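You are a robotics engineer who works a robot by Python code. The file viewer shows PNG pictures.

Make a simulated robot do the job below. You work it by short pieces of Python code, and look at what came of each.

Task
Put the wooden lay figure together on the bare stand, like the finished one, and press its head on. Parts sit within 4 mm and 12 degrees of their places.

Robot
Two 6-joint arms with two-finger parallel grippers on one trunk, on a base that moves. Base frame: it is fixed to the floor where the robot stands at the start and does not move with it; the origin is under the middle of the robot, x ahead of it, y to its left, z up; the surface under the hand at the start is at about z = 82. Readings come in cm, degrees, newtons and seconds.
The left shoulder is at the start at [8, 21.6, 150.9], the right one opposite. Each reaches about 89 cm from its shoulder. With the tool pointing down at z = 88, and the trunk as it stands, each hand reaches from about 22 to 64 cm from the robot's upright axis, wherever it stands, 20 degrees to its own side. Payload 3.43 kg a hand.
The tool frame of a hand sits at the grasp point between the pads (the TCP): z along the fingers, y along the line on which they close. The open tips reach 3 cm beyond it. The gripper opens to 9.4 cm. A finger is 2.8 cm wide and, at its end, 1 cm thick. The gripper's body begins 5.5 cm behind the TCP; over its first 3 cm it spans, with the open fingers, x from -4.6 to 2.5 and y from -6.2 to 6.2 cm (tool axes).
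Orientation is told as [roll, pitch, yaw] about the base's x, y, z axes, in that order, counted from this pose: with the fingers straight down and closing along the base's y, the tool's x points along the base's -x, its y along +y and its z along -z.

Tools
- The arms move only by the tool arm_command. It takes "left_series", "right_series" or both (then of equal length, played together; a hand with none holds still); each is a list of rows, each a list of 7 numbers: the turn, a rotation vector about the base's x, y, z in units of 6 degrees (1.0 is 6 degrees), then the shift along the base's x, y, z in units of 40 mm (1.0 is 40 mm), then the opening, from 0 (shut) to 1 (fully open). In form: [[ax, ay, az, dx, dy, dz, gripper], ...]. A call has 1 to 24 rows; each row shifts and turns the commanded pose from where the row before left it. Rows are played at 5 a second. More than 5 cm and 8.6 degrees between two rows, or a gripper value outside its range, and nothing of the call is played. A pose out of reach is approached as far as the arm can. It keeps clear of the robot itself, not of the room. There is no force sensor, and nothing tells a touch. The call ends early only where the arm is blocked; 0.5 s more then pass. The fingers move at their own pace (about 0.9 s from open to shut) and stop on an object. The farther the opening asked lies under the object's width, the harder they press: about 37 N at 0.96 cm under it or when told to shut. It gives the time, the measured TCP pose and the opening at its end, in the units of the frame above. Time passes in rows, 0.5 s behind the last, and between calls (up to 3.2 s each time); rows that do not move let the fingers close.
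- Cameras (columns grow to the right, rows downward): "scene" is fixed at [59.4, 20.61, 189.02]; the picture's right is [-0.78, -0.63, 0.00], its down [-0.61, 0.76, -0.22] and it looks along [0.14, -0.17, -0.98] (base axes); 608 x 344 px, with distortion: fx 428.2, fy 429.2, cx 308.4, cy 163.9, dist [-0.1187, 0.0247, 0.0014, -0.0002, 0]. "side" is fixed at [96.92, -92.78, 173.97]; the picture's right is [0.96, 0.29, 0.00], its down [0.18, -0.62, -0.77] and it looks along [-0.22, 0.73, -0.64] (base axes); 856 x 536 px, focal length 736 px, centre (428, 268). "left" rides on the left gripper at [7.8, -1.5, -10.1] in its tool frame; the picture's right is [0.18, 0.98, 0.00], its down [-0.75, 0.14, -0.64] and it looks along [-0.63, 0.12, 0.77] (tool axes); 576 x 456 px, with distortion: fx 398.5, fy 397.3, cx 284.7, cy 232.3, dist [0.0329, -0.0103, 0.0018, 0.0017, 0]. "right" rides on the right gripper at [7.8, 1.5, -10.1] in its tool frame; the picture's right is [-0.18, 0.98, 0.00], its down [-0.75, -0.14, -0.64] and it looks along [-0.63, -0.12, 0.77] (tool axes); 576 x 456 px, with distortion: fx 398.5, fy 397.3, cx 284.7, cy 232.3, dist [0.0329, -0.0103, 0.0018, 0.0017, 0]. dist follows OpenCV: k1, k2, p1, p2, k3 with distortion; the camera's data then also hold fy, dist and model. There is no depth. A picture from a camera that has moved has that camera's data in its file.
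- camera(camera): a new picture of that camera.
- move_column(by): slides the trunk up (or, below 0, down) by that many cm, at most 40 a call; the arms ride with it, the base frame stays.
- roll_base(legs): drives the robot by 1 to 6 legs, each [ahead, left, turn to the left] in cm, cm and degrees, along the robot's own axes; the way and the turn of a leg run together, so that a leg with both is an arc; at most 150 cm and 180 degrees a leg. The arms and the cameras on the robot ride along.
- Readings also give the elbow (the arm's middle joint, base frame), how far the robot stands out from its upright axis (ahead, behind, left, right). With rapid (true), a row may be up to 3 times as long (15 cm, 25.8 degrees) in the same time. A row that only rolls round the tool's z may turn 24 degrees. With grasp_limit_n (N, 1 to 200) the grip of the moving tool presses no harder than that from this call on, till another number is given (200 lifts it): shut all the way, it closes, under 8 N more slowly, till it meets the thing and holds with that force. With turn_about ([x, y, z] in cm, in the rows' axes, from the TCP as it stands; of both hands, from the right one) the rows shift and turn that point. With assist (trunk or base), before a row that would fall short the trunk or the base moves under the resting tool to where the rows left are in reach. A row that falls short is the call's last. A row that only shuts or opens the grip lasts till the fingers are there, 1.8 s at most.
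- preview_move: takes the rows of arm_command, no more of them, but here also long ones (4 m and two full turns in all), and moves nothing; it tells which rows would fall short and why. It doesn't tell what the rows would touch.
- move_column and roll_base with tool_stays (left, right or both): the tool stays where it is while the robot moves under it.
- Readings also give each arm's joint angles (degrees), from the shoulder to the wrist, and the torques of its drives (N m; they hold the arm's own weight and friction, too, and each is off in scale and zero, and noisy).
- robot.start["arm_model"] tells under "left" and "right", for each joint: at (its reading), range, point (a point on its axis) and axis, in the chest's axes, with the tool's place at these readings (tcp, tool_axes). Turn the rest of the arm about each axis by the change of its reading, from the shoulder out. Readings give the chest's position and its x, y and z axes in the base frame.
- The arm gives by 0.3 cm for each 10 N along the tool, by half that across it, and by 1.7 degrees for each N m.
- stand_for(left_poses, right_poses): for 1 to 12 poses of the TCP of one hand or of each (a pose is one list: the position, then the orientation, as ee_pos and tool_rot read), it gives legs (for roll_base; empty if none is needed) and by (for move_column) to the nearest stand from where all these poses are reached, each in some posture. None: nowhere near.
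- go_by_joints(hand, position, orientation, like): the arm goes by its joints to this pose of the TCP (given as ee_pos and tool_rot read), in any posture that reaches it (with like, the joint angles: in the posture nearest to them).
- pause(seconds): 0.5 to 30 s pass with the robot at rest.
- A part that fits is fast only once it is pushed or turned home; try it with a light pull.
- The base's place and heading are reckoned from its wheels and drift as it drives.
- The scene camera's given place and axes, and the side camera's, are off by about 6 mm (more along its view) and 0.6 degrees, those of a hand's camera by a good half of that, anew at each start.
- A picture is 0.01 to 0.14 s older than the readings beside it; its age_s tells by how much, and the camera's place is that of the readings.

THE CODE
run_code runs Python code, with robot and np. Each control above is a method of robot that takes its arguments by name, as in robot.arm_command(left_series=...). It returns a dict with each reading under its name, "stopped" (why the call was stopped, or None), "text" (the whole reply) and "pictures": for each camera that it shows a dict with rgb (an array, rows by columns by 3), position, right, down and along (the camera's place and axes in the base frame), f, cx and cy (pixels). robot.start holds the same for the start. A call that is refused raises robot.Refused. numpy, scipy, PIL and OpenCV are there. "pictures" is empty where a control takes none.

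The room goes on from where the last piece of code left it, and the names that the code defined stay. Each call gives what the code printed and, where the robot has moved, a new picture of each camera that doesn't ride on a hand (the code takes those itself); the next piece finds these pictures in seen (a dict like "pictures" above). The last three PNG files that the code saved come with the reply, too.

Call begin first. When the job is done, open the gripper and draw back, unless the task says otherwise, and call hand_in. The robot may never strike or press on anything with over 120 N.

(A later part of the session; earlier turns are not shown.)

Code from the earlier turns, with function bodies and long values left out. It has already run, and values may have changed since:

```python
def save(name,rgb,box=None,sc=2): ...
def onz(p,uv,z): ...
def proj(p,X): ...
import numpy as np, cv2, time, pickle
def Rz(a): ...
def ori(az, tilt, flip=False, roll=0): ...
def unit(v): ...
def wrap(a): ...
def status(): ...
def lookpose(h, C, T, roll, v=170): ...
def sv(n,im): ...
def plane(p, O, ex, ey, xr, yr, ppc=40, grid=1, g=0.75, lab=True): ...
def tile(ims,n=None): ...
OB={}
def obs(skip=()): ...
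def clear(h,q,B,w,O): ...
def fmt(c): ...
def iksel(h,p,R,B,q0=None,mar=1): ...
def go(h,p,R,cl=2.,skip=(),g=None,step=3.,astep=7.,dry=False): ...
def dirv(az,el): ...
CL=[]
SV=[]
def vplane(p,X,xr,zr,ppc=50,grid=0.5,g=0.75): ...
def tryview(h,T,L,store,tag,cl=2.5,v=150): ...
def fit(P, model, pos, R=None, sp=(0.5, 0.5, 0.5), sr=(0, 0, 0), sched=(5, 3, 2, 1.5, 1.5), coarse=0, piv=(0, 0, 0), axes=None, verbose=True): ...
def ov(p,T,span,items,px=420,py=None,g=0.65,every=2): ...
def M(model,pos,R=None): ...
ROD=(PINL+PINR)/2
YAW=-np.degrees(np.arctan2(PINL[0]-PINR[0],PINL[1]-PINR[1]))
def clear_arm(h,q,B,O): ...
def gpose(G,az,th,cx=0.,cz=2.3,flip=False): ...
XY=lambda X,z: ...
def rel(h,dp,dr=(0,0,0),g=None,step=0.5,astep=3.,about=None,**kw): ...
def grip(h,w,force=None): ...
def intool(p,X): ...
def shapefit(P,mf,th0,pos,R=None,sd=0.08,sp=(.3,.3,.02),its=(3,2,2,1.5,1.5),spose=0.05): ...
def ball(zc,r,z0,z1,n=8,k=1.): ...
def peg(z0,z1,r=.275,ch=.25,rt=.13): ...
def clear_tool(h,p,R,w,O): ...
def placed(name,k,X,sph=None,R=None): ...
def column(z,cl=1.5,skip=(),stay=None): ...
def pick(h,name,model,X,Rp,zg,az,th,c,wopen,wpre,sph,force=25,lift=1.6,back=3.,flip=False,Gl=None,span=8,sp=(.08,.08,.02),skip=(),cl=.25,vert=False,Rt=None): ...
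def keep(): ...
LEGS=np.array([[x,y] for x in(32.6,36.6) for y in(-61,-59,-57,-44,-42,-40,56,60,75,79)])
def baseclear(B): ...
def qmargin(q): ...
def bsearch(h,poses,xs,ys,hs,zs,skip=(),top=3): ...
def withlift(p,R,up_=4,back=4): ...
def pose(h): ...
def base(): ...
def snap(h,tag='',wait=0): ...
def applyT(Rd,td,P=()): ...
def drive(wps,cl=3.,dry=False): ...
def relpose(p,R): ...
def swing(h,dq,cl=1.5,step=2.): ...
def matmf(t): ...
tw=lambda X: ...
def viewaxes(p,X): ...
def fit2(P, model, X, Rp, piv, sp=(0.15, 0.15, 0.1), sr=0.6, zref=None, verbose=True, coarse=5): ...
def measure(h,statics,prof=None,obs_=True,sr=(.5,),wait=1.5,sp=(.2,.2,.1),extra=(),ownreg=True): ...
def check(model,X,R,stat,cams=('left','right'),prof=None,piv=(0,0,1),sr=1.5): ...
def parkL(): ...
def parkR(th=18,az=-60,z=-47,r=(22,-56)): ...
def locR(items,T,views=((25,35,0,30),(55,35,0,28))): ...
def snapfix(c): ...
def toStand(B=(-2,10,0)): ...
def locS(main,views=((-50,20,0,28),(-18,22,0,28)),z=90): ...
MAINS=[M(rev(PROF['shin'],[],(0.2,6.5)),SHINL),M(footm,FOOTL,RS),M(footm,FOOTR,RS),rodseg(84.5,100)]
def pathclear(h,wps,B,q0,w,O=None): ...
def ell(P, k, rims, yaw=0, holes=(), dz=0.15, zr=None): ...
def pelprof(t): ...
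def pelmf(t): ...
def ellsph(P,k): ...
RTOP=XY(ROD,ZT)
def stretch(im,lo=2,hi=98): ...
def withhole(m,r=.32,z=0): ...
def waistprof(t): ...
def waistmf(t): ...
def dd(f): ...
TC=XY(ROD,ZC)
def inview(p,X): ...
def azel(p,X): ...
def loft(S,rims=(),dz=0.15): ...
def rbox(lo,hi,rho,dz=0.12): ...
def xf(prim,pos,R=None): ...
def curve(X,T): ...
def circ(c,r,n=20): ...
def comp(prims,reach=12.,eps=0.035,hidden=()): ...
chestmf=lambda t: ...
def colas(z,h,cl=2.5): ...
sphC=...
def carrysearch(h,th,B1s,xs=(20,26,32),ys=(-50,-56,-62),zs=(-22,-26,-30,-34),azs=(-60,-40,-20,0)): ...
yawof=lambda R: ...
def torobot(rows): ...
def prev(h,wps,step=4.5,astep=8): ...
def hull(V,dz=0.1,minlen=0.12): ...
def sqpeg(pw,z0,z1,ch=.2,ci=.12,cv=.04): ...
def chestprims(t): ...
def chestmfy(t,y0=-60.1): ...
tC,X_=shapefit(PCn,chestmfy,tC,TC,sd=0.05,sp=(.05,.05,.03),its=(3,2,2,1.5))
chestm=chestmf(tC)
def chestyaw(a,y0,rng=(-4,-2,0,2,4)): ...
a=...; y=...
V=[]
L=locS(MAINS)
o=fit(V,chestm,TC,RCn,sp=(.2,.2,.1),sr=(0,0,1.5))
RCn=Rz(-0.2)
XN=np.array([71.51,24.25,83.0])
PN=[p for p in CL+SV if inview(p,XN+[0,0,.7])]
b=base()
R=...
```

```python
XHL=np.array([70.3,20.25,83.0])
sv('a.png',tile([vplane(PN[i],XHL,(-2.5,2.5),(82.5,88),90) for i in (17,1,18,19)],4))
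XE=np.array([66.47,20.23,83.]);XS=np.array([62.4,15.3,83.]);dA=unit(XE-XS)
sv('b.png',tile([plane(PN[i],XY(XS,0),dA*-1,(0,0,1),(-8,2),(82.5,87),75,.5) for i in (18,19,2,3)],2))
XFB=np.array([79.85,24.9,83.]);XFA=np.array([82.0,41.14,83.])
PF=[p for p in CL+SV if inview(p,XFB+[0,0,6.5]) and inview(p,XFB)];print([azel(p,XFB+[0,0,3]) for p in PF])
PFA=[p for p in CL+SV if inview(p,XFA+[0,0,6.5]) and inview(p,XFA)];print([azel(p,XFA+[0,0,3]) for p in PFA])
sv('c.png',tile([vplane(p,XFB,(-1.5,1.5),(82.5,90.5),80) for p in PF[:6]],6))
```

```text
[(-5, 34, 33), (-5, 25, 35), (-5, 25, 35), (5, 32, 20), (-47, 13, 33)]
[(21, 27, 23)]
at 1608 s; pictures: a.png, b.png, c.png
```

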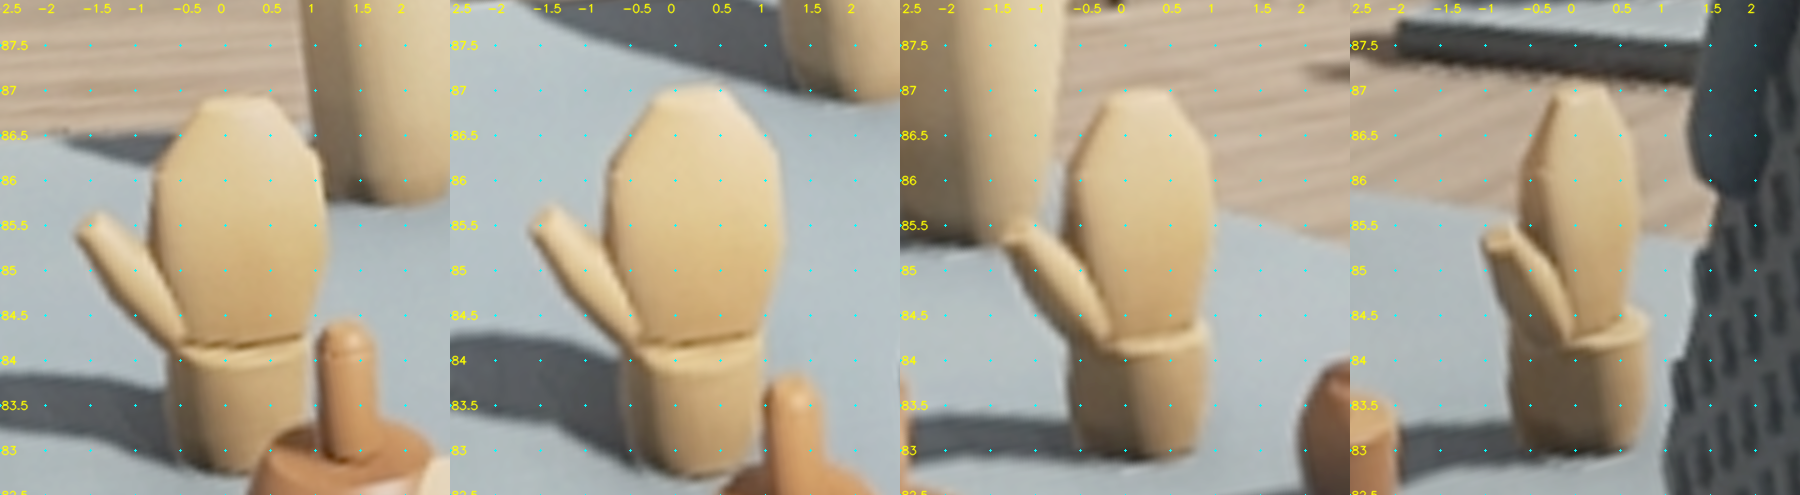

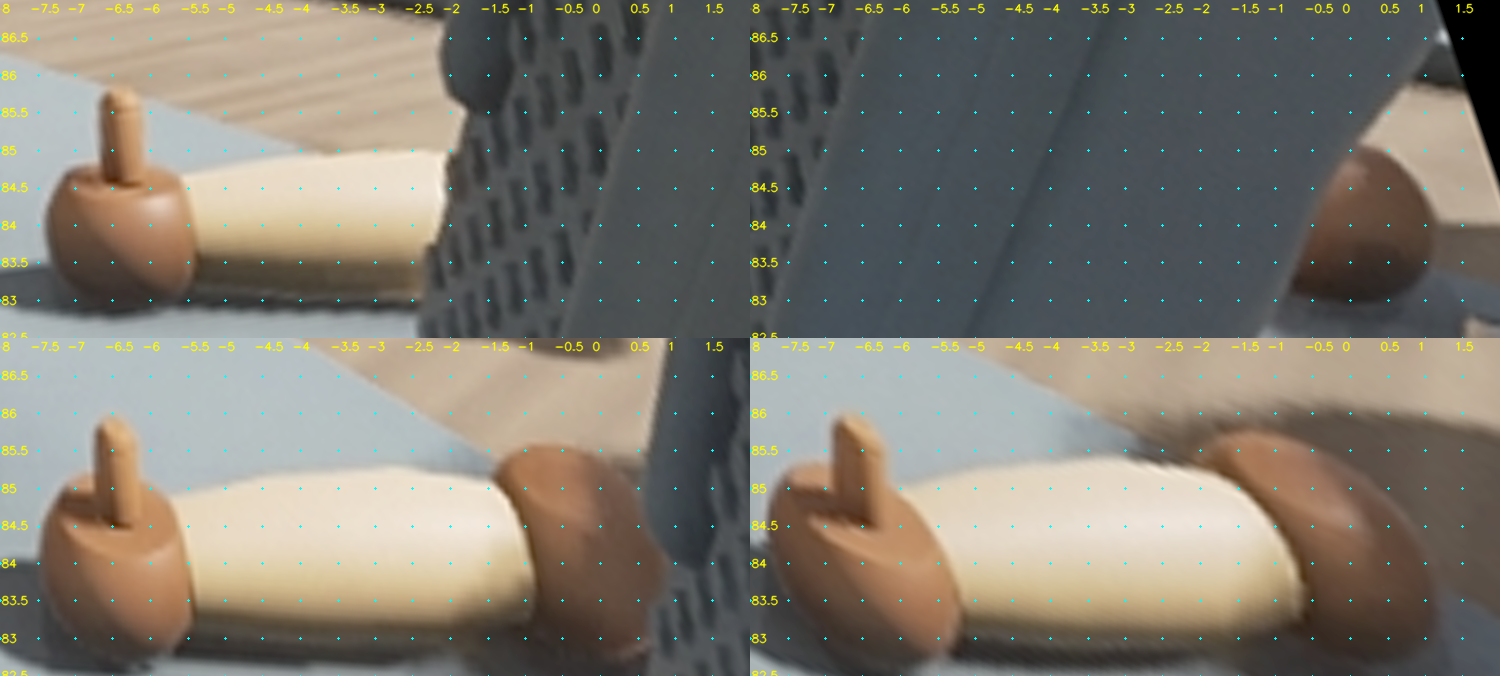

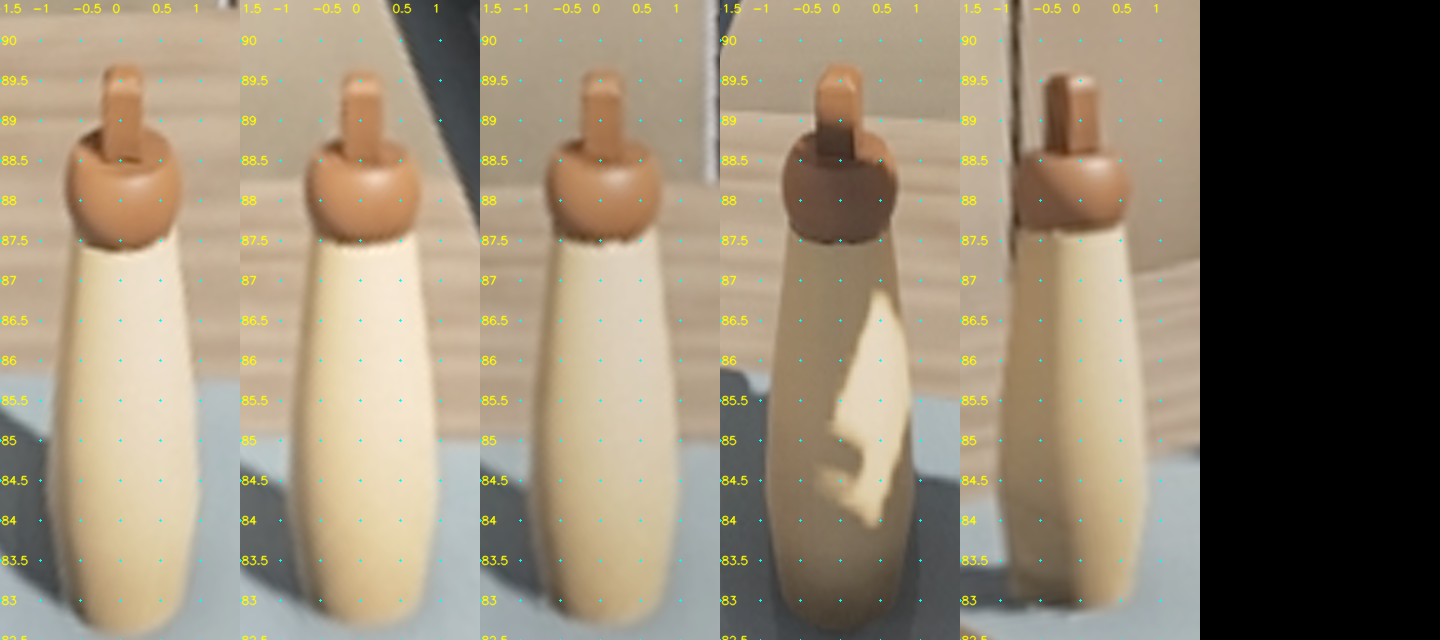

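```python
def rloft(prof,rims=(),dz=0.12): return loft([(z,r,r) for z,r in prof],[(z,r,r) for z,r in rims],dz)
def yawed(primf,y0,k):
    def mf(t):
        m=comp(primf(t));R=Rz(y0+t[k]*20)
        def mm(C):
            X,T=m(C@R);return X@R.T,T@R.T
        return mm
    return mf
def handprims(t):
    c=[(0,t[0]),(.6,t[1]),(t[3],t[2])]
    palm=[(t[3]-.05,t[4],t[8]),(2.3,t[5],t[9]),(3.2,t[6],t[10]),(t[12],t[7],t[11])]
    a=np.array([0,t[13],1.3]);b=np.array([0,t[14],t[15]]);Lt=np.linalg.norm(b-a);d=(b-a)/Lt
    Rt=np.c_[[1,0,0],np.cross(d,[1,0,0]),d]
    return [rloft(c,[c[0],c[-1]],.1),loft(palm,[palm[-1]],.1),xf(rloft([(0,t[16]),(Lt*.5,t[17]),(Lt,t[18])],[(Lt,t[18])],.1),a,Rt)]
tH=np.array([.70,.79,.76,1.35, .36,.45,.38,.2, .68,.98,.88,.38, 3.92, .55,1.7,2.55,.25,.31,.2, 0.])
PHL=[PN[i] for i in (17,1,18,19,3,5,11)]
XHL=np.array([70.28,20.1,83.0])
tH,XHL=shapefit(PHL,yawed(handprims,0,19),tH,XHL,sd=np.r_[[.06]*19,.3],sp=(.2,.2,.02),its=(3,2.5,2,1.5,1.5))
RHL=Rz(tH[19]*20);handm=comp(handprims(tH),6)
def neckprims(t): c=[(0,t[0]),(t[1],t[0])];return [rloft(c,c,.1),circ([0,0,t[1]],t[2]),circ([0,0,0],t[2])]
tN,XN=shapefit([PN[i] for i in (17,1,18,19,3,5,11,2,0)],lambda t:comp(neckprims(t),4),[.82,1.35,.32],XN,sd=.06,sp=(.2,.2,.02))
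neckm=comp(neckprims(tN),4)
sv('a.png',tile([ov(p,XHL+[.5,2,1.8],8.5,[M(handm,XHL,RHL),M(neckm,XN)],500,400) for p in PHL[:6]],3))
RYX=np.array([[1,0,0],[0,0,1],[0,-1,0.]])  # local z -> +y
def uarmprims(t):
    L_,zs,rs,ze,re,he,za,r1,r2,r3,pt=t[:11]
    sb_=ball(zs,rs,0,zs+rs*.995,12);eb=ball(ze,re,0.0,he,8);pg=peg(he,pt,.288,.25,.14)
    return [rloft(sb_,[sb_[0]],.12),xf(rloft(eb,[eb[0],eb[-1]]),[0,L_,0]),xf(rloft(pg,[pg[-1]],.1),[0,L_,0]),xf(rloft([(.6,r1),(2.6,r2),(L_-.55,r3)]),[0,0,za],RYX)]
tU=np.array([6.4,.9,1.15,.88,1.0,1.6,.95,.82,.95,.66,2.8,0.])
yU=np.degrees(np.arctan2(dA[1],dA[0]))-90;print(yU)
PU=[PN[i] for i in (18,2,3,4,6,8,17,12)]
tU,XUL=shapefit(PU,yawed(uarmprims,yU,11),tU,XS,sd=np.r_[[.08]*11,.1],sp=(.2,.2,.02),its=(4,3,2,1.5,1.5))
RUL=Rz(yU+tU[11]*20);uarmm=comp(uarmprims(tU),9)
sv('b.png',tile([ov(p,XUL+RUL@[0,3.2,1],10,[M(uarmm,XUL,RUL)],500,330) for p in PU[:6]],3))
```

```text
shape [ 0.649  0.793  0.778  1.239  0.376  0.489  0.438  0.237  0.747  1.03   0.952  0.422  3.887  0.554  1.658  2.616  0.281  0.346  0.216 -0.363] pos [70.359 20.05  83.001] inl 0.85
shape [0.837 1.36  0.32 ] pos [71.483 24.263 83.006] inl 0.88
-39.541642871168506
shape [6.454 0.89  1.098 0.889 1.013 1.509 0.913 0.777 1.054 0.709 2.723 0.022] pos [62.539 15.103 82.992] inl 0.68
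at 1608 s; pictures: a.png, b.png
```

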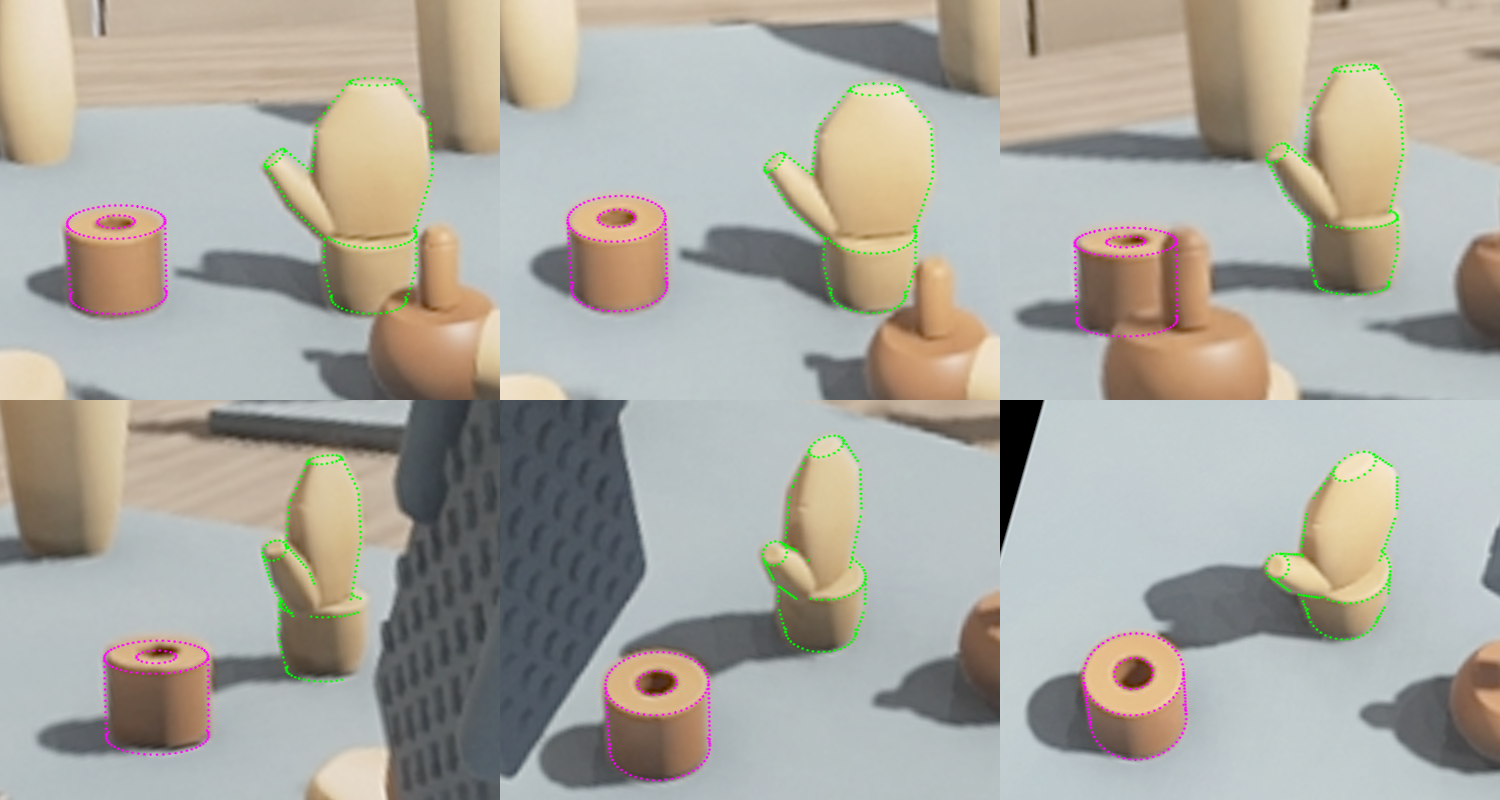

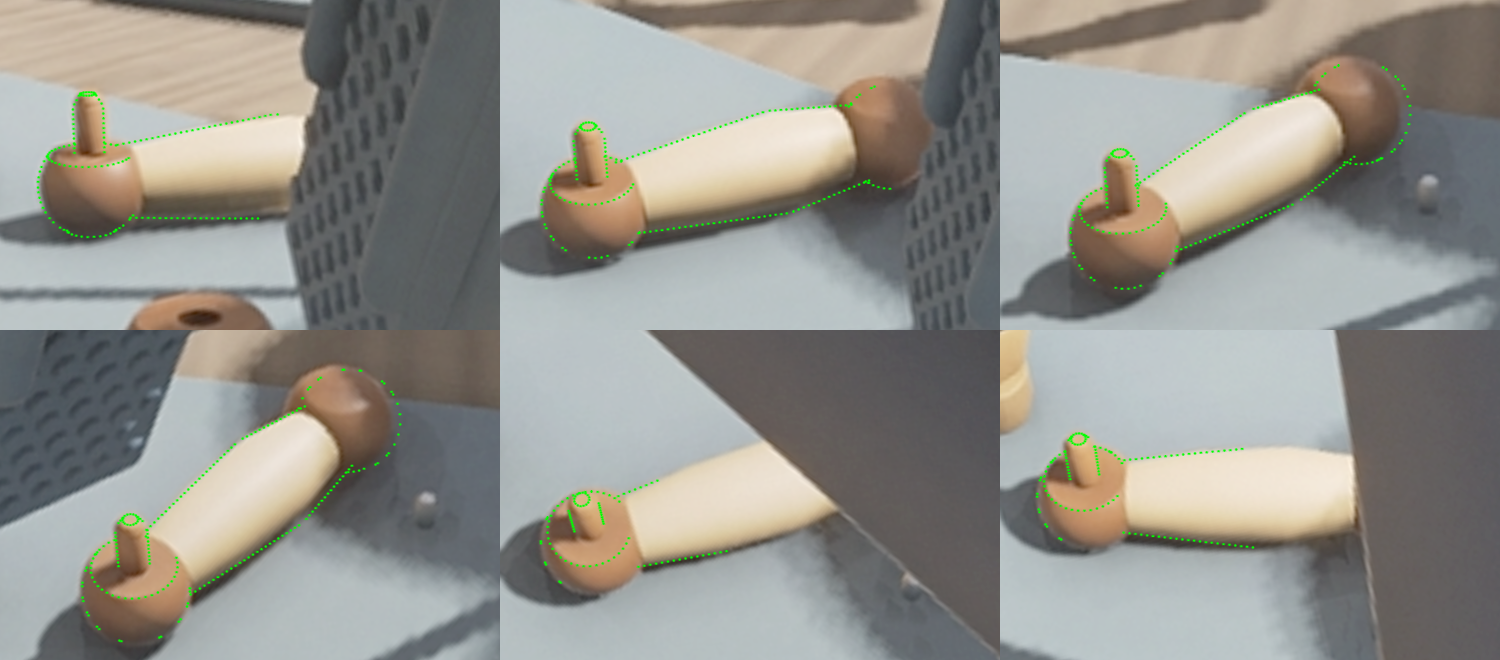

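```python
sphH=np.array([[0,0,.65,.8],[0,.45,2.2,.6],[0,-.45,2.2,.6],[0,.45,2.9,.55],[0,-.45,2.9,.55],[0,0,3.45,.55],[0,0,1.6,.65],[0,.85,1.65,.38],[0,1.2,2.05,.38],[0,1.55,2.45,.33]])
sphU=np.array([[0,0,.9,1.12]]+[[0,y,.9,r] for y,r in((1.2,.9),(2,1.0),(2.8,1.02),(3.6,.98),(4.4,.9),(5.2,.8))]+[[0,6.42,.85,1.0],[0,6.42,2.0,.33],[0,6.42,2.45,.33]])
sphN=np.array([[0,0,.68,.68]]+[[.5*np.cos(a),.5*np.sin(a),z,.4] for a in np.arange(6)*np.pi/3 for z in(.4,.96)])
placed('handL',None,XHL,sphH,RHL);placed('uarmL',None,XUL,sphU,RUL);placed('neck',None,XN,sphN)
cN=[1.025,0,2.625]
for az in (-110,-100,-90,-80,-70,-60,0,20,40):
    p,R=gpose(XN+[0,0,.75],az,45,cN[0],cN[2])
    print(az,fmt(min([c for c in clear_tool('left',p,R,2.6,obs(('neck',))) if c[2]!='table'])))
p,R=gpose(XN+[0,0,.75],-92,45,cN[0],cN[2])
print(bsearch('left',withlift(p,R),(-2,-4),(14,20,26,32,38,44),(0,-15,-30,-45),(118,122,126),skip=('neck',),top=10))
```

```text
-110 1.2 tip+/handL
-100 0.9 tip-/handL
-90 0.5 tip-/handL
-80 0.2 tip-/handL
-70 -0.0 tip-/handL
-60 -0.2 tip-/handL
0 0.0 tip-/handL
20 -0.5 fin-/handL
40 -0.4 fin-/handL
[(9.85, (-4, 32, -15, 122), np.float64(10.6), 13), (9.85, (-4, 32, -15, 118), np.float64(10.2), 19), (9.85, (-4, 26, -15, 122), np.float64(10.6), 18), (9.85, (-4, 26, -15, 118), np.float64(9.4), 15), (9.85, (-4, 20, -15, 122), np.float64(10.6), 15), (9.85, (-4, 14, -15, 122), np.float64(10.6), 12), (np.float64(9.83), (-4, 38, -15, 118), np.float64(10.6), 12), (9.7, (-4, 44, -30, 126), np.float64(10.6), 19), (9.7, (-4, 44, -30, 122), np.float64(10.4), 25), (9.7, (-4, 44, -30, 118), np.float64(8.0), 20)]
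at 1608 s; pictures: none, as the robot has not moved
```

```python
def tst(h,p,R,BB,w=2,skip=()):
    BB=np.array(BB,float);q=iksel(h,p,R,BB)
    return None if q is None else (round(qmargin(q)),fmt(min(clear_arm(h,q,BB,obs(skip)))))
for B3 in [(-4,38,-30),(-4,32,-25),(-4,44,-30),(-4,44,-40)]:
    print(B3,round(baseclear(np.array(B3,float)),1))
    print(' neck',[tst('left',*gpose(XN+[0,0,.75],-104,45,cN[0],cN[2]),B3+(z,)) for z in (118,122,126)])
    print(' hand',[tst('left',*gpose(XHL+[0,0,2.3],-97,45,0,2),B3+(z,)) for z in (118,122,126)])
    print(' uarm',[tst('left',*gpose(XUL+RUL@[0,2.6,.9],-129,30,.5,2.6),B3+(z,)) for z in (122,126,130)])
    print(' place',[(az,tst('left',*gpose(XY(ROD,120),az,45,cN[0],cN[2]),B3+(150.4,))) for az in (-100,-90,-70,-50)])
    T=RTOP+[0,0,.5]
    print(' obs',[(az,tst('right',*lookpose('right',T-dirv(az,-15)*22,T,0,170),B3+(150.4,))) for az in (-15,0,15,30)])
```

```text
(-4, 38, -30) 7.4
 neck [(17, '8.8 fore/foreA'), (18, '8.8 fore/foreA'), (5, '8.8 fore/foreA')]
 hand [(21, '7.9 elbow/table'), (25, '10.3 elbow/table'), (22, '11.6 fore/foreA')]
 uarm [(12, '12.5 fore/foreB'), (13, '12.5 fore/foreB'), None]
 place [(-100, (14, '18.7 fore/chest')), (-90, (17, '19.2 fore/chest')), (-70, (22, '20.0 fore/chest')), (-50, (23, '20.5 fore/chest'))]
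 obs [(-15, (17, '17.3 arm/column')), (0, (18, '17.4 arm/column')), (15, (23, '14.5 arm/column')), (30, (34, '20.3 fore/fig'))]
(-4, 32, -25) 10.3
 neck [(15, '8.8 fore/foreA'), (14, '8.8 fore/foreA'), (-5, '8.8 fore/foreA')]
 hand [(18, '8.1 elbow/table'), (22, '10.5 elbow/table'), (21, '11.6 fore/foreA')]
 uarm [(8, '12.5 fore/foreB'), (15, '12.5 fore/foreB'), (2, '12.5 fore/foreB')]
 place [(-100, (10, '17.9 fore/chest')), (-90, (14, '18.6 fore/chest')), (-70, (20, '19.6 fore/chest')), (-50, (20, '20.3 fore/chest'))]
 obs [(-15, (16, '13.3 arm/column')), (0, (14, '18.3 arm/column')), (15, (17, '15.0 arm/column')), (30, (25, '14.9 arm/column'))]
(-4, 44, -30) 5.6
 neck [(16, '8.8 fore/foreA'), (4, '8.8 fore/foreA'), None]
 hand [(26, '9.5 elbow/table'), (19, '11.6 fore/foreA'), (8, '11.6 fore/foreA')]
 uarm [None, None, None]
 place [(-100, (19, '19.7 fore/chest')), (-90, (23, '20.0 fore/chest')), (-70, (27, '20.6 fore/chest')), (-50, (27, '20.8 fore/rod'))]
 obs [(-15, (18, '18.1 arm/column')), (0, (21, '13.9 arm/column')), (15, (29, '18.3 arm/column')), (30, (30, '20.3 fore/fig'))]
(-4, 44, -40) 5.0
 neck [(16, '8.1 elbow/table'), (21, '8.8 fore/foreA'), (19, '8.8 fore/foreA')]
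 hand [(21, '6.7 upper/table'), (25, '9.2 elbow/table'), (29, '11.6 fore/foreA')]
 uarm [(11, '12.5 fore/foreB'), (18, '12.5 fore/foreB'), (6, '12.5 fore/foreB')]
 place [(-100, (16, '19.0 fore/chest')), (-90, (19, '19.4 fore/chest')), (-70, (24, '20.2 fore/chest')), (-50, (23, '20.6 fore/chest'))]
 obs [(-15, (24, '18.1 arm/column')), (0, (27, '17.6 arm/column')), (15, (35, '22.6 arm/column')), (30, (34, '20.3 fore/fig'))]
at 1608 s; pictures: none, as the robot has not moved
```

```python
sd_=seen['side']
for uv in [(348,108),(612,152),(375,92),(428,98),(440,75),(432,52),(480,85),(520,20)]: print(uv,onz(sd_,uv,82.15))
X0=onz(sd_,(428,98),82.15)
for z in (90,95,100,105): print(z,proj(sd_,XY(X0,z)))
save('a.png',sd_['rgb'],(330,0,650,170),4)
```

```text
(348, 108) [27.057 68.464 82.15 ]
(612, 152) [95.512 65.85  82.15 ]
(375, 92) [30.749 79.061 82.15 ]
(428, 98) [45.518 79.818 82.15 ]
(440, 75) [44.79  94.117 82.15 ]
(432, 52) [ 38.264 108.351  82.15 ]
(480, 85) [57.055 91.27  82.15 ]
(520, 20) [ 58.608 140.26   82.15 ]
90 [427.982  70.514]
95 [427.982  52.207]
100 [427.982  33.266]
105 [427.981  13.656]
at 1608 s; pictures: a.png
```

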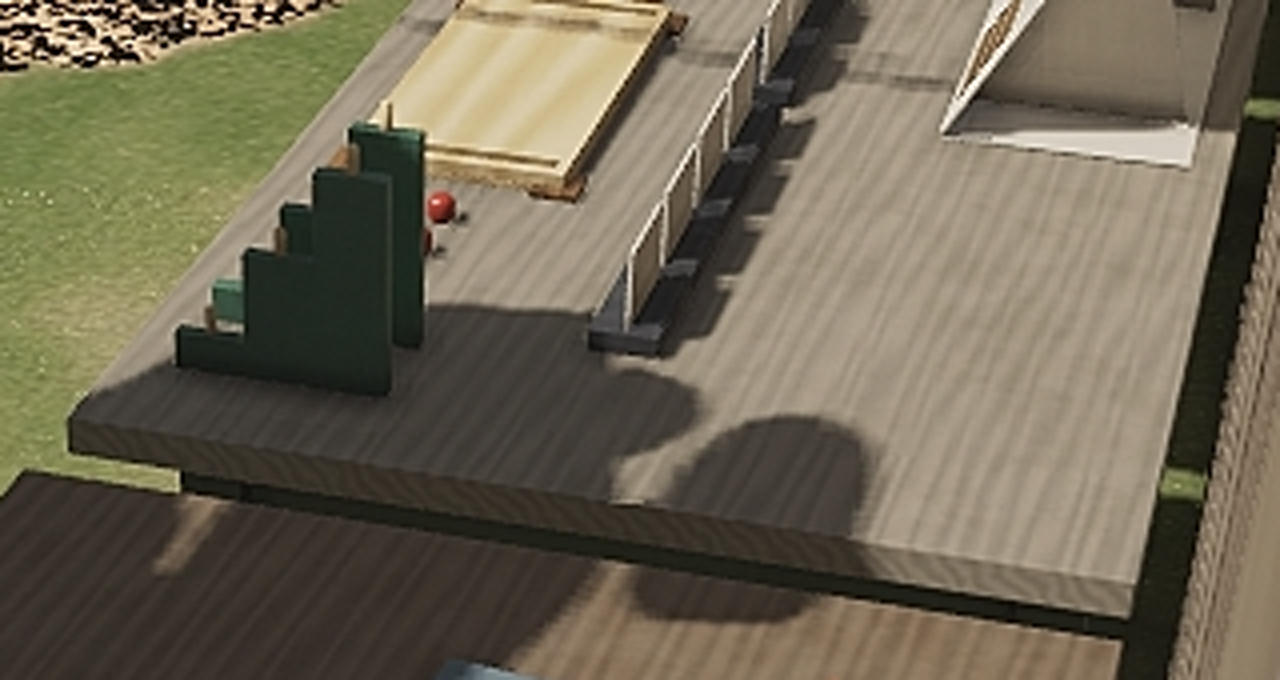

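```python
OB['neighL']=np.array([[x,y,84,7] for x in range(30,100,7) for y in (68,76,86,98)]+[[x,y,z,6] for x,zs in((34,(92,)),(40,(92,99)),(46,(92,99,104))) for z in zs for y in (73,80,87)]+[[57,y,92,5] for y in (82,90,98)],float)
print(dd(baseclear))
print(go('left',*relpose([34,38,-40],ori(20,30)),cl=3))
drive([(-4,37,0),(-4,37,-30)],dry=True)
```

```text
LEGS B None 2 - _rz B 2 [] () None 2 None 2 [] @ =>l; np arctan2 l None None 1 [] l None None 0 [] () =>ph; np hypot l T () 27 6.5 1 np cos 3 ph * () - 2 / * + - min () RET;
Traceback (most recent call last):
  File "code182", line 3, in <module>
    print(go('left',*relpose([34,38,-40],ori(20,30)),cl=3))
          ~~^^^^^^^^^^^^^^^^^^^^^^^^^^^^^^^^^^^^^^^^^^^^^^
RuntimeError: goal clearance -1.1 arm/column
at 1608 s; pictures: none, as the robot has not moved
```

```python
print(LEGS)
b=base()
path=[[b[0]+(-4-b[0])*t,b[1]+(37-b[1])*t,0,150] for t in np.linspace(0,1,5)]+[[-4,37,hd,150] for hd in range(0,-31,-5)]
res=carrysearch('left',30,path,xs=(30,38,46),ys=(20,30,40,50),zs=(-28,-34,-40),azs=(-30,0,30,60))
for r_ in res: print(r_)
```

```text
[[ 32.6 -61. ]
 [ 32.6 -59. ]
 [ 32.6 -57. ]
 [ 32.6 -44. ]
 [ 32.6 -42. ]
 [ 32.6 -40. ]
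 [ 32.6  56. ]
 [ 32.6  60. ]
 [ 32.6  75. ]
 [ 32.6  79. ]
 [ 36.6 -61. ]
 [ 36.6 -59. ]
 [ 36.6 -57. ]
 [ 36.6 -44. ]
 [ 36.6 -42. ]
 [ 36.6 -40. ]
 [ 36.6  56. ]
 [ 36.6  60. ]
 [ 36.6  75. ]
 [ 36.6  79. ]]
(np.float64(15.7), (38, 20, -40, 30), 9, ('fin-', np.str_('chest')))
(np.float64(15.7), (38, 20, -40, 0), 6, ('arm', 'column'))
(np.float64(12.1), (46, 20, -34, 30), 4, ('fin-', np.str_('chest')))
(np.float64(12.0), (46, 20, -34, 0), 9, ('tip-', np.str_('chest')))
(np.float64(8.2), (46, 20, -34, -30), 6, ('tip+', np.str_('neighL')))
at 1608 s; pictures: none, as the robot has not moved
```

```python
print(go('left',*relpose([39,22,-40],ori(25,30)),cl=3))
drive([(-4,37,0),(-4,37,-30)]);status()
L=locS(MAINS,views=((-70,22,0,28),(-35,22,0,28)));status()
```

```text
(array([ 0.145, -0.073,  0.04 ]), array([-0.278, -0.019,  0.204]))
drive clearance (np.float64(7.767113641735612), 'base', 'legs')
base [ -4.096  36.957 -29.206 149.84 ] []
left [ 42.22  34.81 109.81] [ -0.2 -30.   -5.6] w 9.34 q [-10.1 -16.7   0.  138.2 -16.8 -96.   29.8]
right [-12.62 -23.3  102.9 ] [  0.1 -17.9 -90.7] w 9.4 q [ 69.8  -5.4   0.  118.1   3.3 -95.1  -9.2]
base [ -4.096  36.957 -29.206 149.84 ] [-2.7, 35.98, -31.0] t 1615.7
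  coarse [-0.096  0.166] inl 0.51 n 466
  coarse [-0.364  0.09 ] inl 0.75 n 475
  tri z err 0.08476788051765993
  yaw 0.5197664758020236 inl 0.58 n 616
drift [-0.019  0.428  0.   ] yaw 0.531648534257873 inl 0.61 sd [0.008 0.008 0.041]
left [32.75 13.66 97.87] [  8.7 -39.  -50.9] w 9.34 q [-45.4  -9.5   0.  106.3 -26.3 -66.3  32.8]
right [-12.62 -23.3  102.89] [  0.1 -17.9 -90.7] w 9.4 q [ 69.8  -5.4   0.  118.1   3.3 -95.1  -9.2]
base [ -3.829  36.962 -29.737 149.84 ] [-2.7, 35.98, -31.0] t 1625.6
at 1626 s; pictures: scene, side
```

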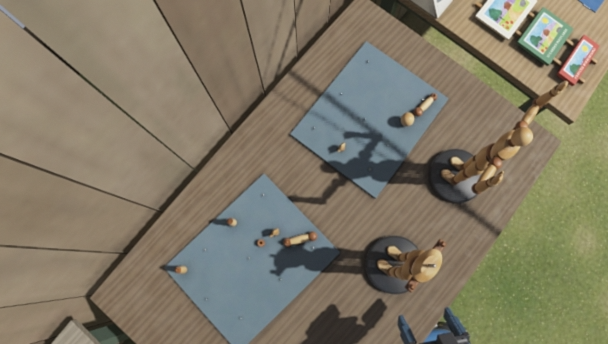

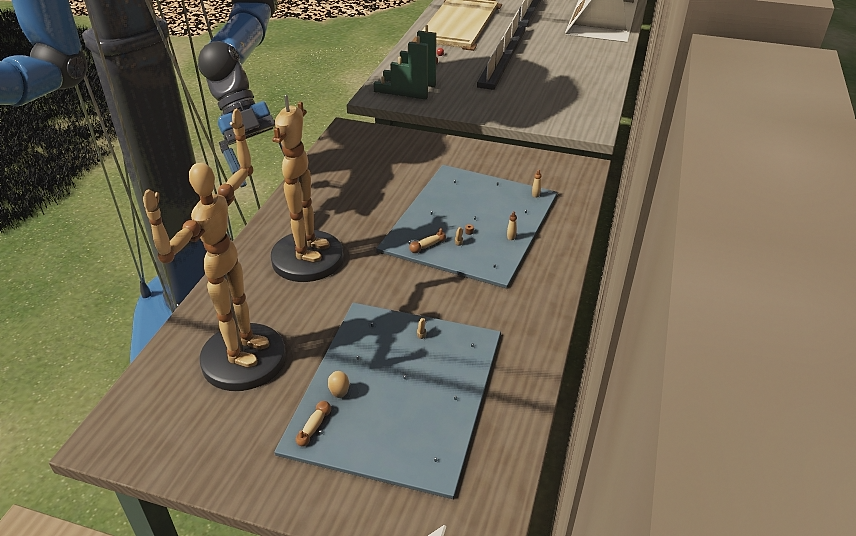

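```python
def toMatL(z=121):
    go('left',[64,32,118],ori(-45,42),cl=3);column(132,cl=3)
    colas(z,'left')
toMatL();status()
ML=[]
TU=XUL+RUL@[0,3.2,1]
tryview('left',TU,[(-40,25,0,22),(-40,50,0,22),(-75,25,0,22),(-110,30,0,22)],ML,'ml',2.5)
tryview('left',XHL+[0,1,2],[(-100,25,0,22),(-10,20,0,22)],ML,'ml',2.5)
tryview('left',XFB+[0,0,3.5],[(-40,15,0,22),(-5,15,0,22)],ML,'ml',2.5)
tryview('left',XFA+[0,0,3.5],[(-40,15,0,22),(0,15,0,22),(30,15,0,22)],ML,'ml',2.5)
status();print(len(ML))
sv('a.png',tile([ov(p,TU,11,[M(uarmm,XUL,RUL)],500,330) for p in ML[:4]],2))
```

```text
left [ 65.09  29.71 100.13] [ -0.2 -42.1 -45.9] w 9.34 q [  15.9   29.2    0.   117.2   21.2 -107.5  -17.3]
right [-12.59 -23.42  73.74] [  0.2 -18.  -90.7] w 9.4 q [ 69.7  -5.4   0.  118.2   3.3 -95.2  -9.1]
base [ -3.777  36.874 -29.737 120.73 ] [-2.7, 35.98, -31.0] t 1635.1
skip -40 25 goal clearance -0.6 upper/table
skip -40 50 no ik
skip -10 20 goal clearance 0.2 upper/table
skip -5 15 goal clearance 0.8 tip-/handL
skip 0 15 goal clearance 0.9 upper/table
left [75.75 34.6  91.32] [ 10.6 -45.6  13.5] w 9.34 q [  5.2  33.8   0.   86.3 -36.  -88.7  34.2]
right [-12.51 -23.23  73.6 ] [  0.2 -18.  -90.7] w 9.4 q [ 69.7  -5.4   0.  118.1   3.3 -95.   -9.1]
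base [ -3.777  36.864 -29.737 120.74 ] [-2.7, 35.98, -31.0] t 1664.1
6
at 1664 s; pictures: scene, side, a.png
```

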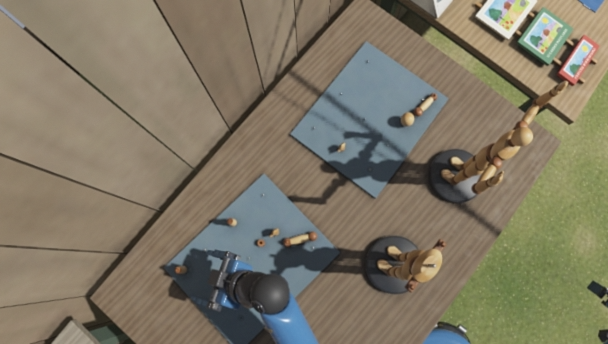

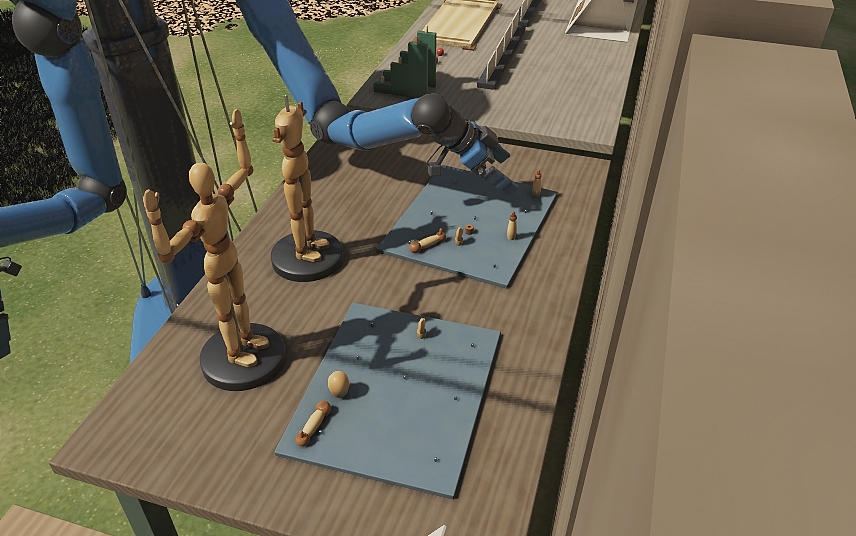

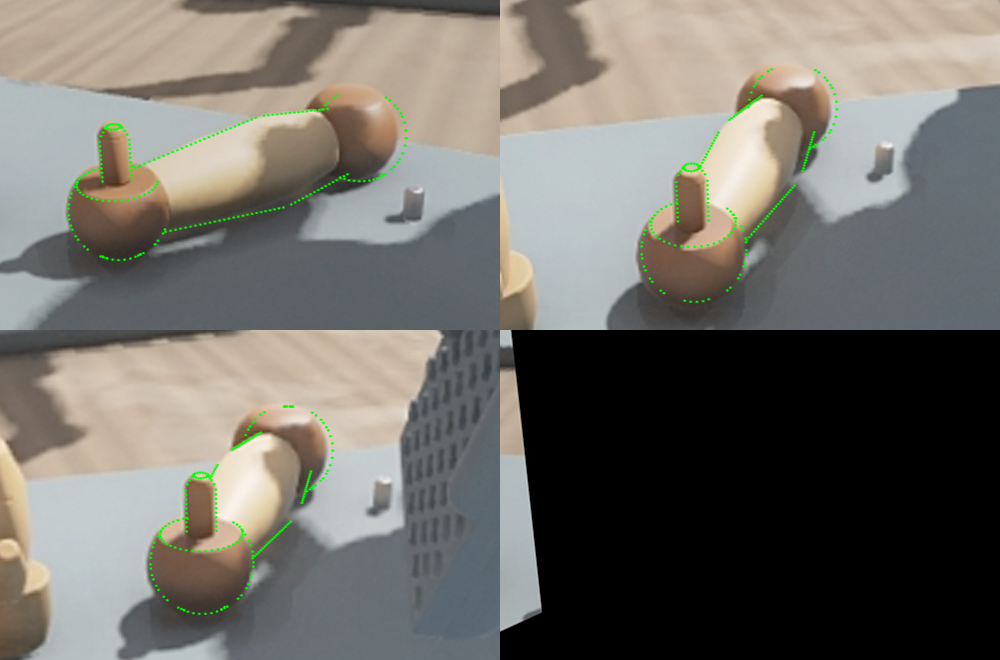

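```python
def sphere(c,r,z0=-99,z1=99,dz=.1):
    c=np.array(c,float)
    def sil(C):
        d=C-c;D=np.linalg.norm(d);d/=D;e1=unit(np.cross(d,[0,0,1.]));e2=np.cross(d,e1)
        rr=r*np.sqrt(1-(r/D)**2);f=np.linspace(0,2*np.pi,64,endpoint=False)[:,None]
        X=c+d*r*r/D+rr*(np.cos(f)*e1+np.sin(f)*e2);T=-np.sin(f)*e1+np.cos(f)*e2;m=(X[:,2]>z0)&(X[:,2]<z1);X,T=X[m],T[m]
        for z in (z0,z1):
            if abs(z-c[2])<r:
                a,b=circ([c[0],c[1],z],np.sqrt(r*r-(z-c[2])**2),40)[0](C);X=np.vstack([X,a]);T=np.vstack([T,b])
        return X,T
    return sil,(lambda X,e:(np.linalg.norm(X-c,axis=-1)<r-e)&(X[...,2]>z0+e)&(X[...,2]<z1-e))
def uarmprims(t):
    L_,zs,rs,ze,re,he,za,r1,r2,r3,pt,_,zt,r4,y2,eb=t[:16]
    pg=peg(he,pt,.288,.25,.14)
    y1=np.sqrt(rs*rs-r1*r1);y3=L_-np.sqrt(re*re-r3*r3)
    pr=[(y1,r1),(y2,r2),(4.0,r4),(y3,r3)]
    return [sphere([0,0,zs],rs,0,zt),sphere([0,L_,ze],re,eb,he),xf(rloft(pg,[pg[-1]],.1),[0,L_,0]),xf(rloft(pr,[pr[0],pr[-1]]),[0,0,za],RYX)]
tU=np.array([6.38,.92,1.12,.9,1.0,1.52,.92,.8,1.02,.68,2.73,0.,1.92,.93,2.2,0.05])
XE=XUL+RUL@[0,6.454,0];XS=XUL+np.array([.12,-.02,0]);dA=unit(XE-XS);yU=np.degrees(np.arctan2(dA[1],dA[0]))-90
PU2=ML[:3]+[PN[i] for i in (18,2,3,4)]
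tU,XUL=shapefit(PU2,yawed(uarmprims,yU,11),tU,XS,sd=np.r_[[.06]*11,.1,.06,.06,.2,.05],sp=(.2,.2,.02),its=(4,3,2,1.5,1.5))
RUL=Rz(yU+tU[11]*20);uarmm=comp(uarmprims(tU),9);print(yawof(RUL))
sv('a.png',tile([ov(p,XUL+RUL@[0,3.2,1],10,[M(uarmm,XUL,RUL)],500,330) for p in PU2[:6]],3))
def foreprims(t):
    pr=[(0,t[0]),(t[1],t[2]),(3.2,t[3]),(t[4],t[5])]
    return [rloft(pr,[pr[0]]),sphere([0,0,t[6]],t[7],t[4],t[8]),sqpeg(t[9],t[8]-.1,t[10],.17,.1,.03),circ([0,0,0],.32)]
tF=np.array([.7,1.4,.94,.8,4.68,.6,5.15,.72,5.6,.255,6.58,0.])
print([azel(p,XFB+[0,0,3]) for p in ML[3:4]],[azel(p,XFA+[0,0,3]) for p in ML[4:]])
tF,XFB=shapefit(ML[3:4]+PF,yawed(foreprims,0,11),tF,XFB,sd=np.r_[.05,.2,[.05]*9,.4],sp=(.2,.2,.02),its=(3,2.5,2,1.5,1.5))
RFB=Rz(tF[11]*20);forem=comp(foreprims(tF),5)
os_=[fit(ML[4:]+PFA,forem,XFA,Rz(y),sp=(.3,.3,.02),sr=(0,0,10),verbose=False,coarse=5) for y in (-30,-15,0,15,30,45)]
print([(round(yawof(o['R']),1),round(o['inl'],2)) for o in os_]);o=max(os_,key=lambda o:o['inl']);XFA=o['pos'];RFA=o['R']
sv('b.png',tile([ov(p,XFB+[0,0,5.3],3.5,[M(forem,XFB,RFB)],350,350) for p in ML[3:4]+PF[3:]]+[ov(p,XFA+[0,0,5.3],3.5,[M(forem,XFA,RFA)],350,350) for p in ML[4:]+PFA],3))
```

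```text
shape [6.259 0.959 1.159 0.871 1.022 1.505 0.912 0.744 0.961 0.68  2.708 0.016 1.819 0.899 2.127 0.076] pos [62.802 15.127 82.977] inl 0.80
-37.818812798040035
[(-40, 16, 21)] [(-39, 17, 21), (29, 18, 21)]
shape [ 0.724  1.291  0.962  0.812  4.615  0.634  5.065  0.732  5.525  0.252  6.535 -0.257] pos [80.066 24.86  83.   ] inl 0.92
[(np.float64(-19.6), 0.68), (np.float64(-12.5), 0.68), (np.float64(-2.2), 0.7), (np.float64(9.9), 0.68), (np.float64(28.3), 0.66), (np.float64(37.0), 0.66)]
at 1664 s; pictures: a.png, b.png
```

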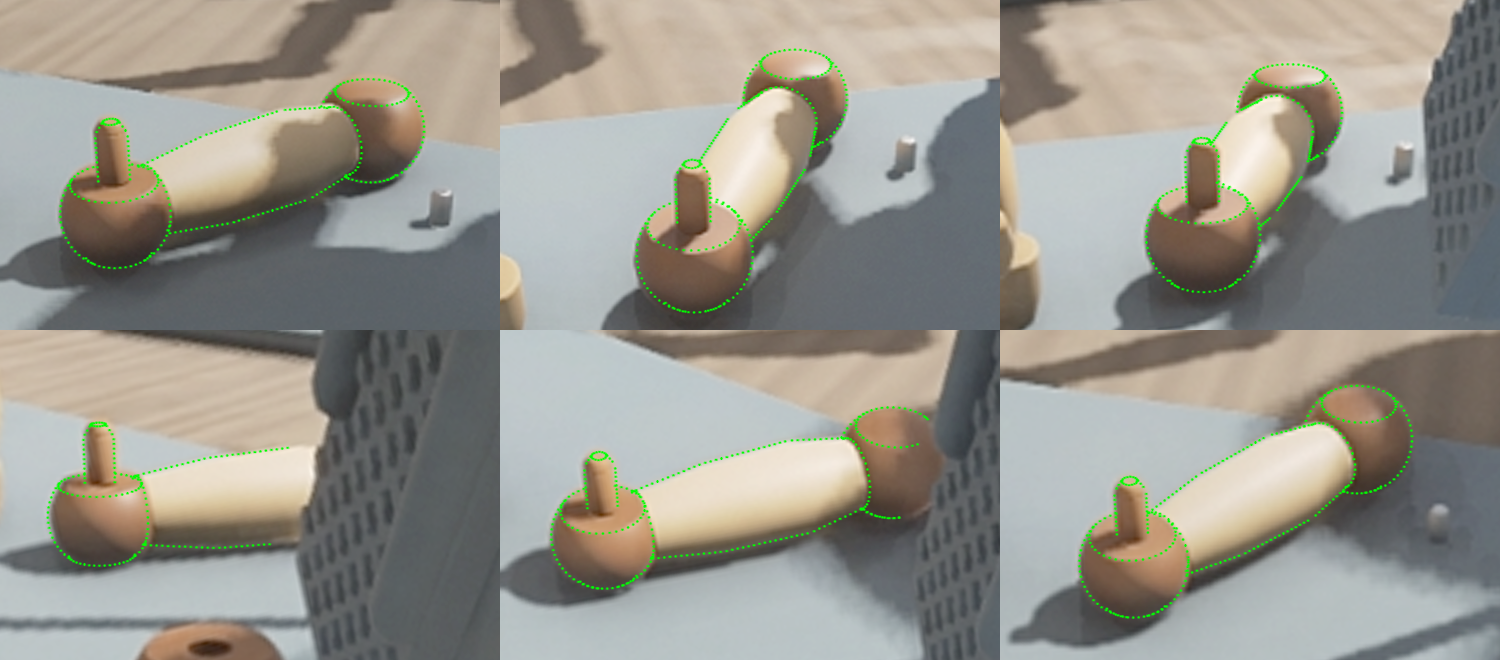

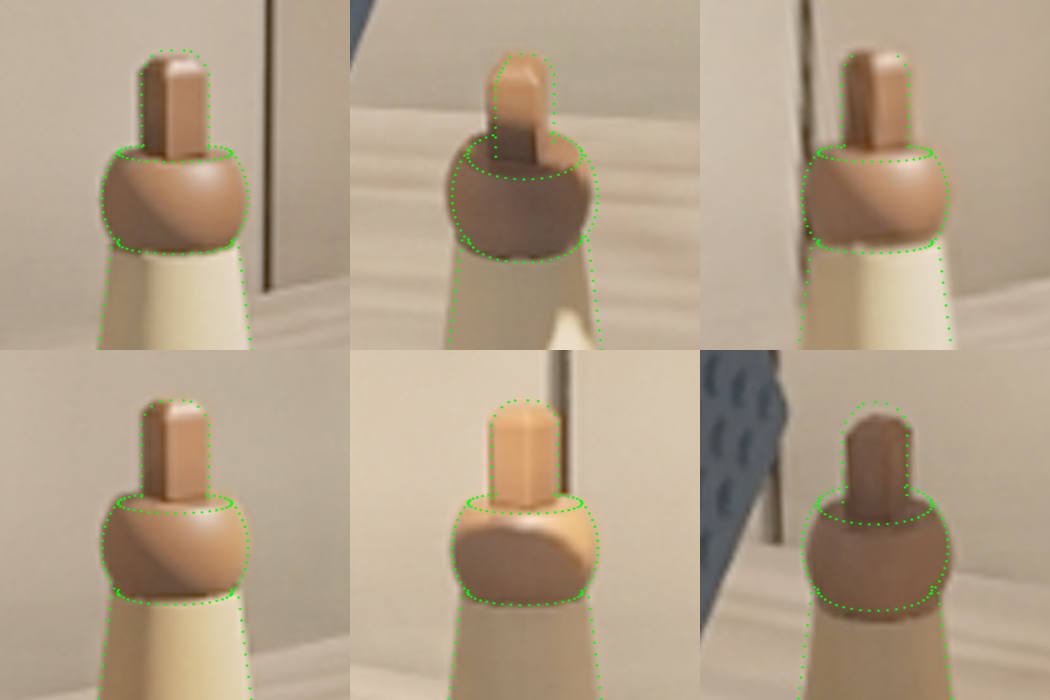

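```python
placed('uarmL',None,XUL,sphU*[1,6.26/6.42,1,1],RUL);sphU=sphU*[1,6.26/6.42,1,1]
sphF=np.array([[0,0,z,r] for z,r in((.75,.85),(1.3,.97),(2,.94),(2.7,.88),(3.4,.8),(4.1,.72),(5.05,.74),(5.8,.36),(6.25,.36))])
placed('foreA',None,XFA,sphF);placed('foreB',None,XFB,sphF)
o=fit(ML[2],neckm,XN,sp=(.2,.2,.02));o2=fit(ML[2],handm,XHL,RHL,sp=(.2,.2,.02),sr=(0,0,1))
grip('left',2.7)
a2,o2=pick('left','neck',neckm,XN,np.eye(3),0.75,-104,45,cN,2.7,2.3,sphN,force=20,lift=1.6,back=3.0,span=6)
status()
```

```text
fit [71.515 24.302 83.008] dx [0.032 0.039 0.002] sd [0.009 0.032 0.019] inl 0.91 n 130
  fit [70.452 20.134 83.   ] dx [ 0.092  0.084 -0.002 -0.249] sd [0.011 0.044 0.019 0.62 ] inl 0.78 n 209
grasp clearance 0.2 tip+/table
  L-c [-0.178 -0.149  2.969] inl 0.82 [ 0.012 -0.026  0.007]
  L-c [0.214 0.054 0.425] inl 0.74 [ 0.059  0.075 -0.02 ]
  L-c [-0.146  0.015  0.181] inl 0.75 [ 0.01  -0.058  0.02 ]
  L-c [-0.018  0.012  0.128] inl 0.77 [ 0.033 -0.086  0.023]
  closed w 1.56 in tool [ 1.    -0.003  2.75 ] tilt [-0.003 -0.019] inl 0.64
  lifted w 1.56 in tool [ 0.996 -0.007  2.748] tilt [0.027 0.054] inl 0.68
left [72.7  23.   88.02] [   0.   -45.2 -105.1] w 1.56 q [ 18.6  51.4   0.   47.8  45.7 -98.3 -85.4]
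right [-12.51 -23.22  73.6 ] [  0.2 -18.  -90.7] w 9.4 q [ 69.7  -5.4   0.  118.1   3.3 -95.   -9.1]
base [ -3.777  36.864 -29.737 120.74 ] [-2.7, 35.98, -31.0] t 1694.2
at 1694 s; pictures: scene, side, a.png
```

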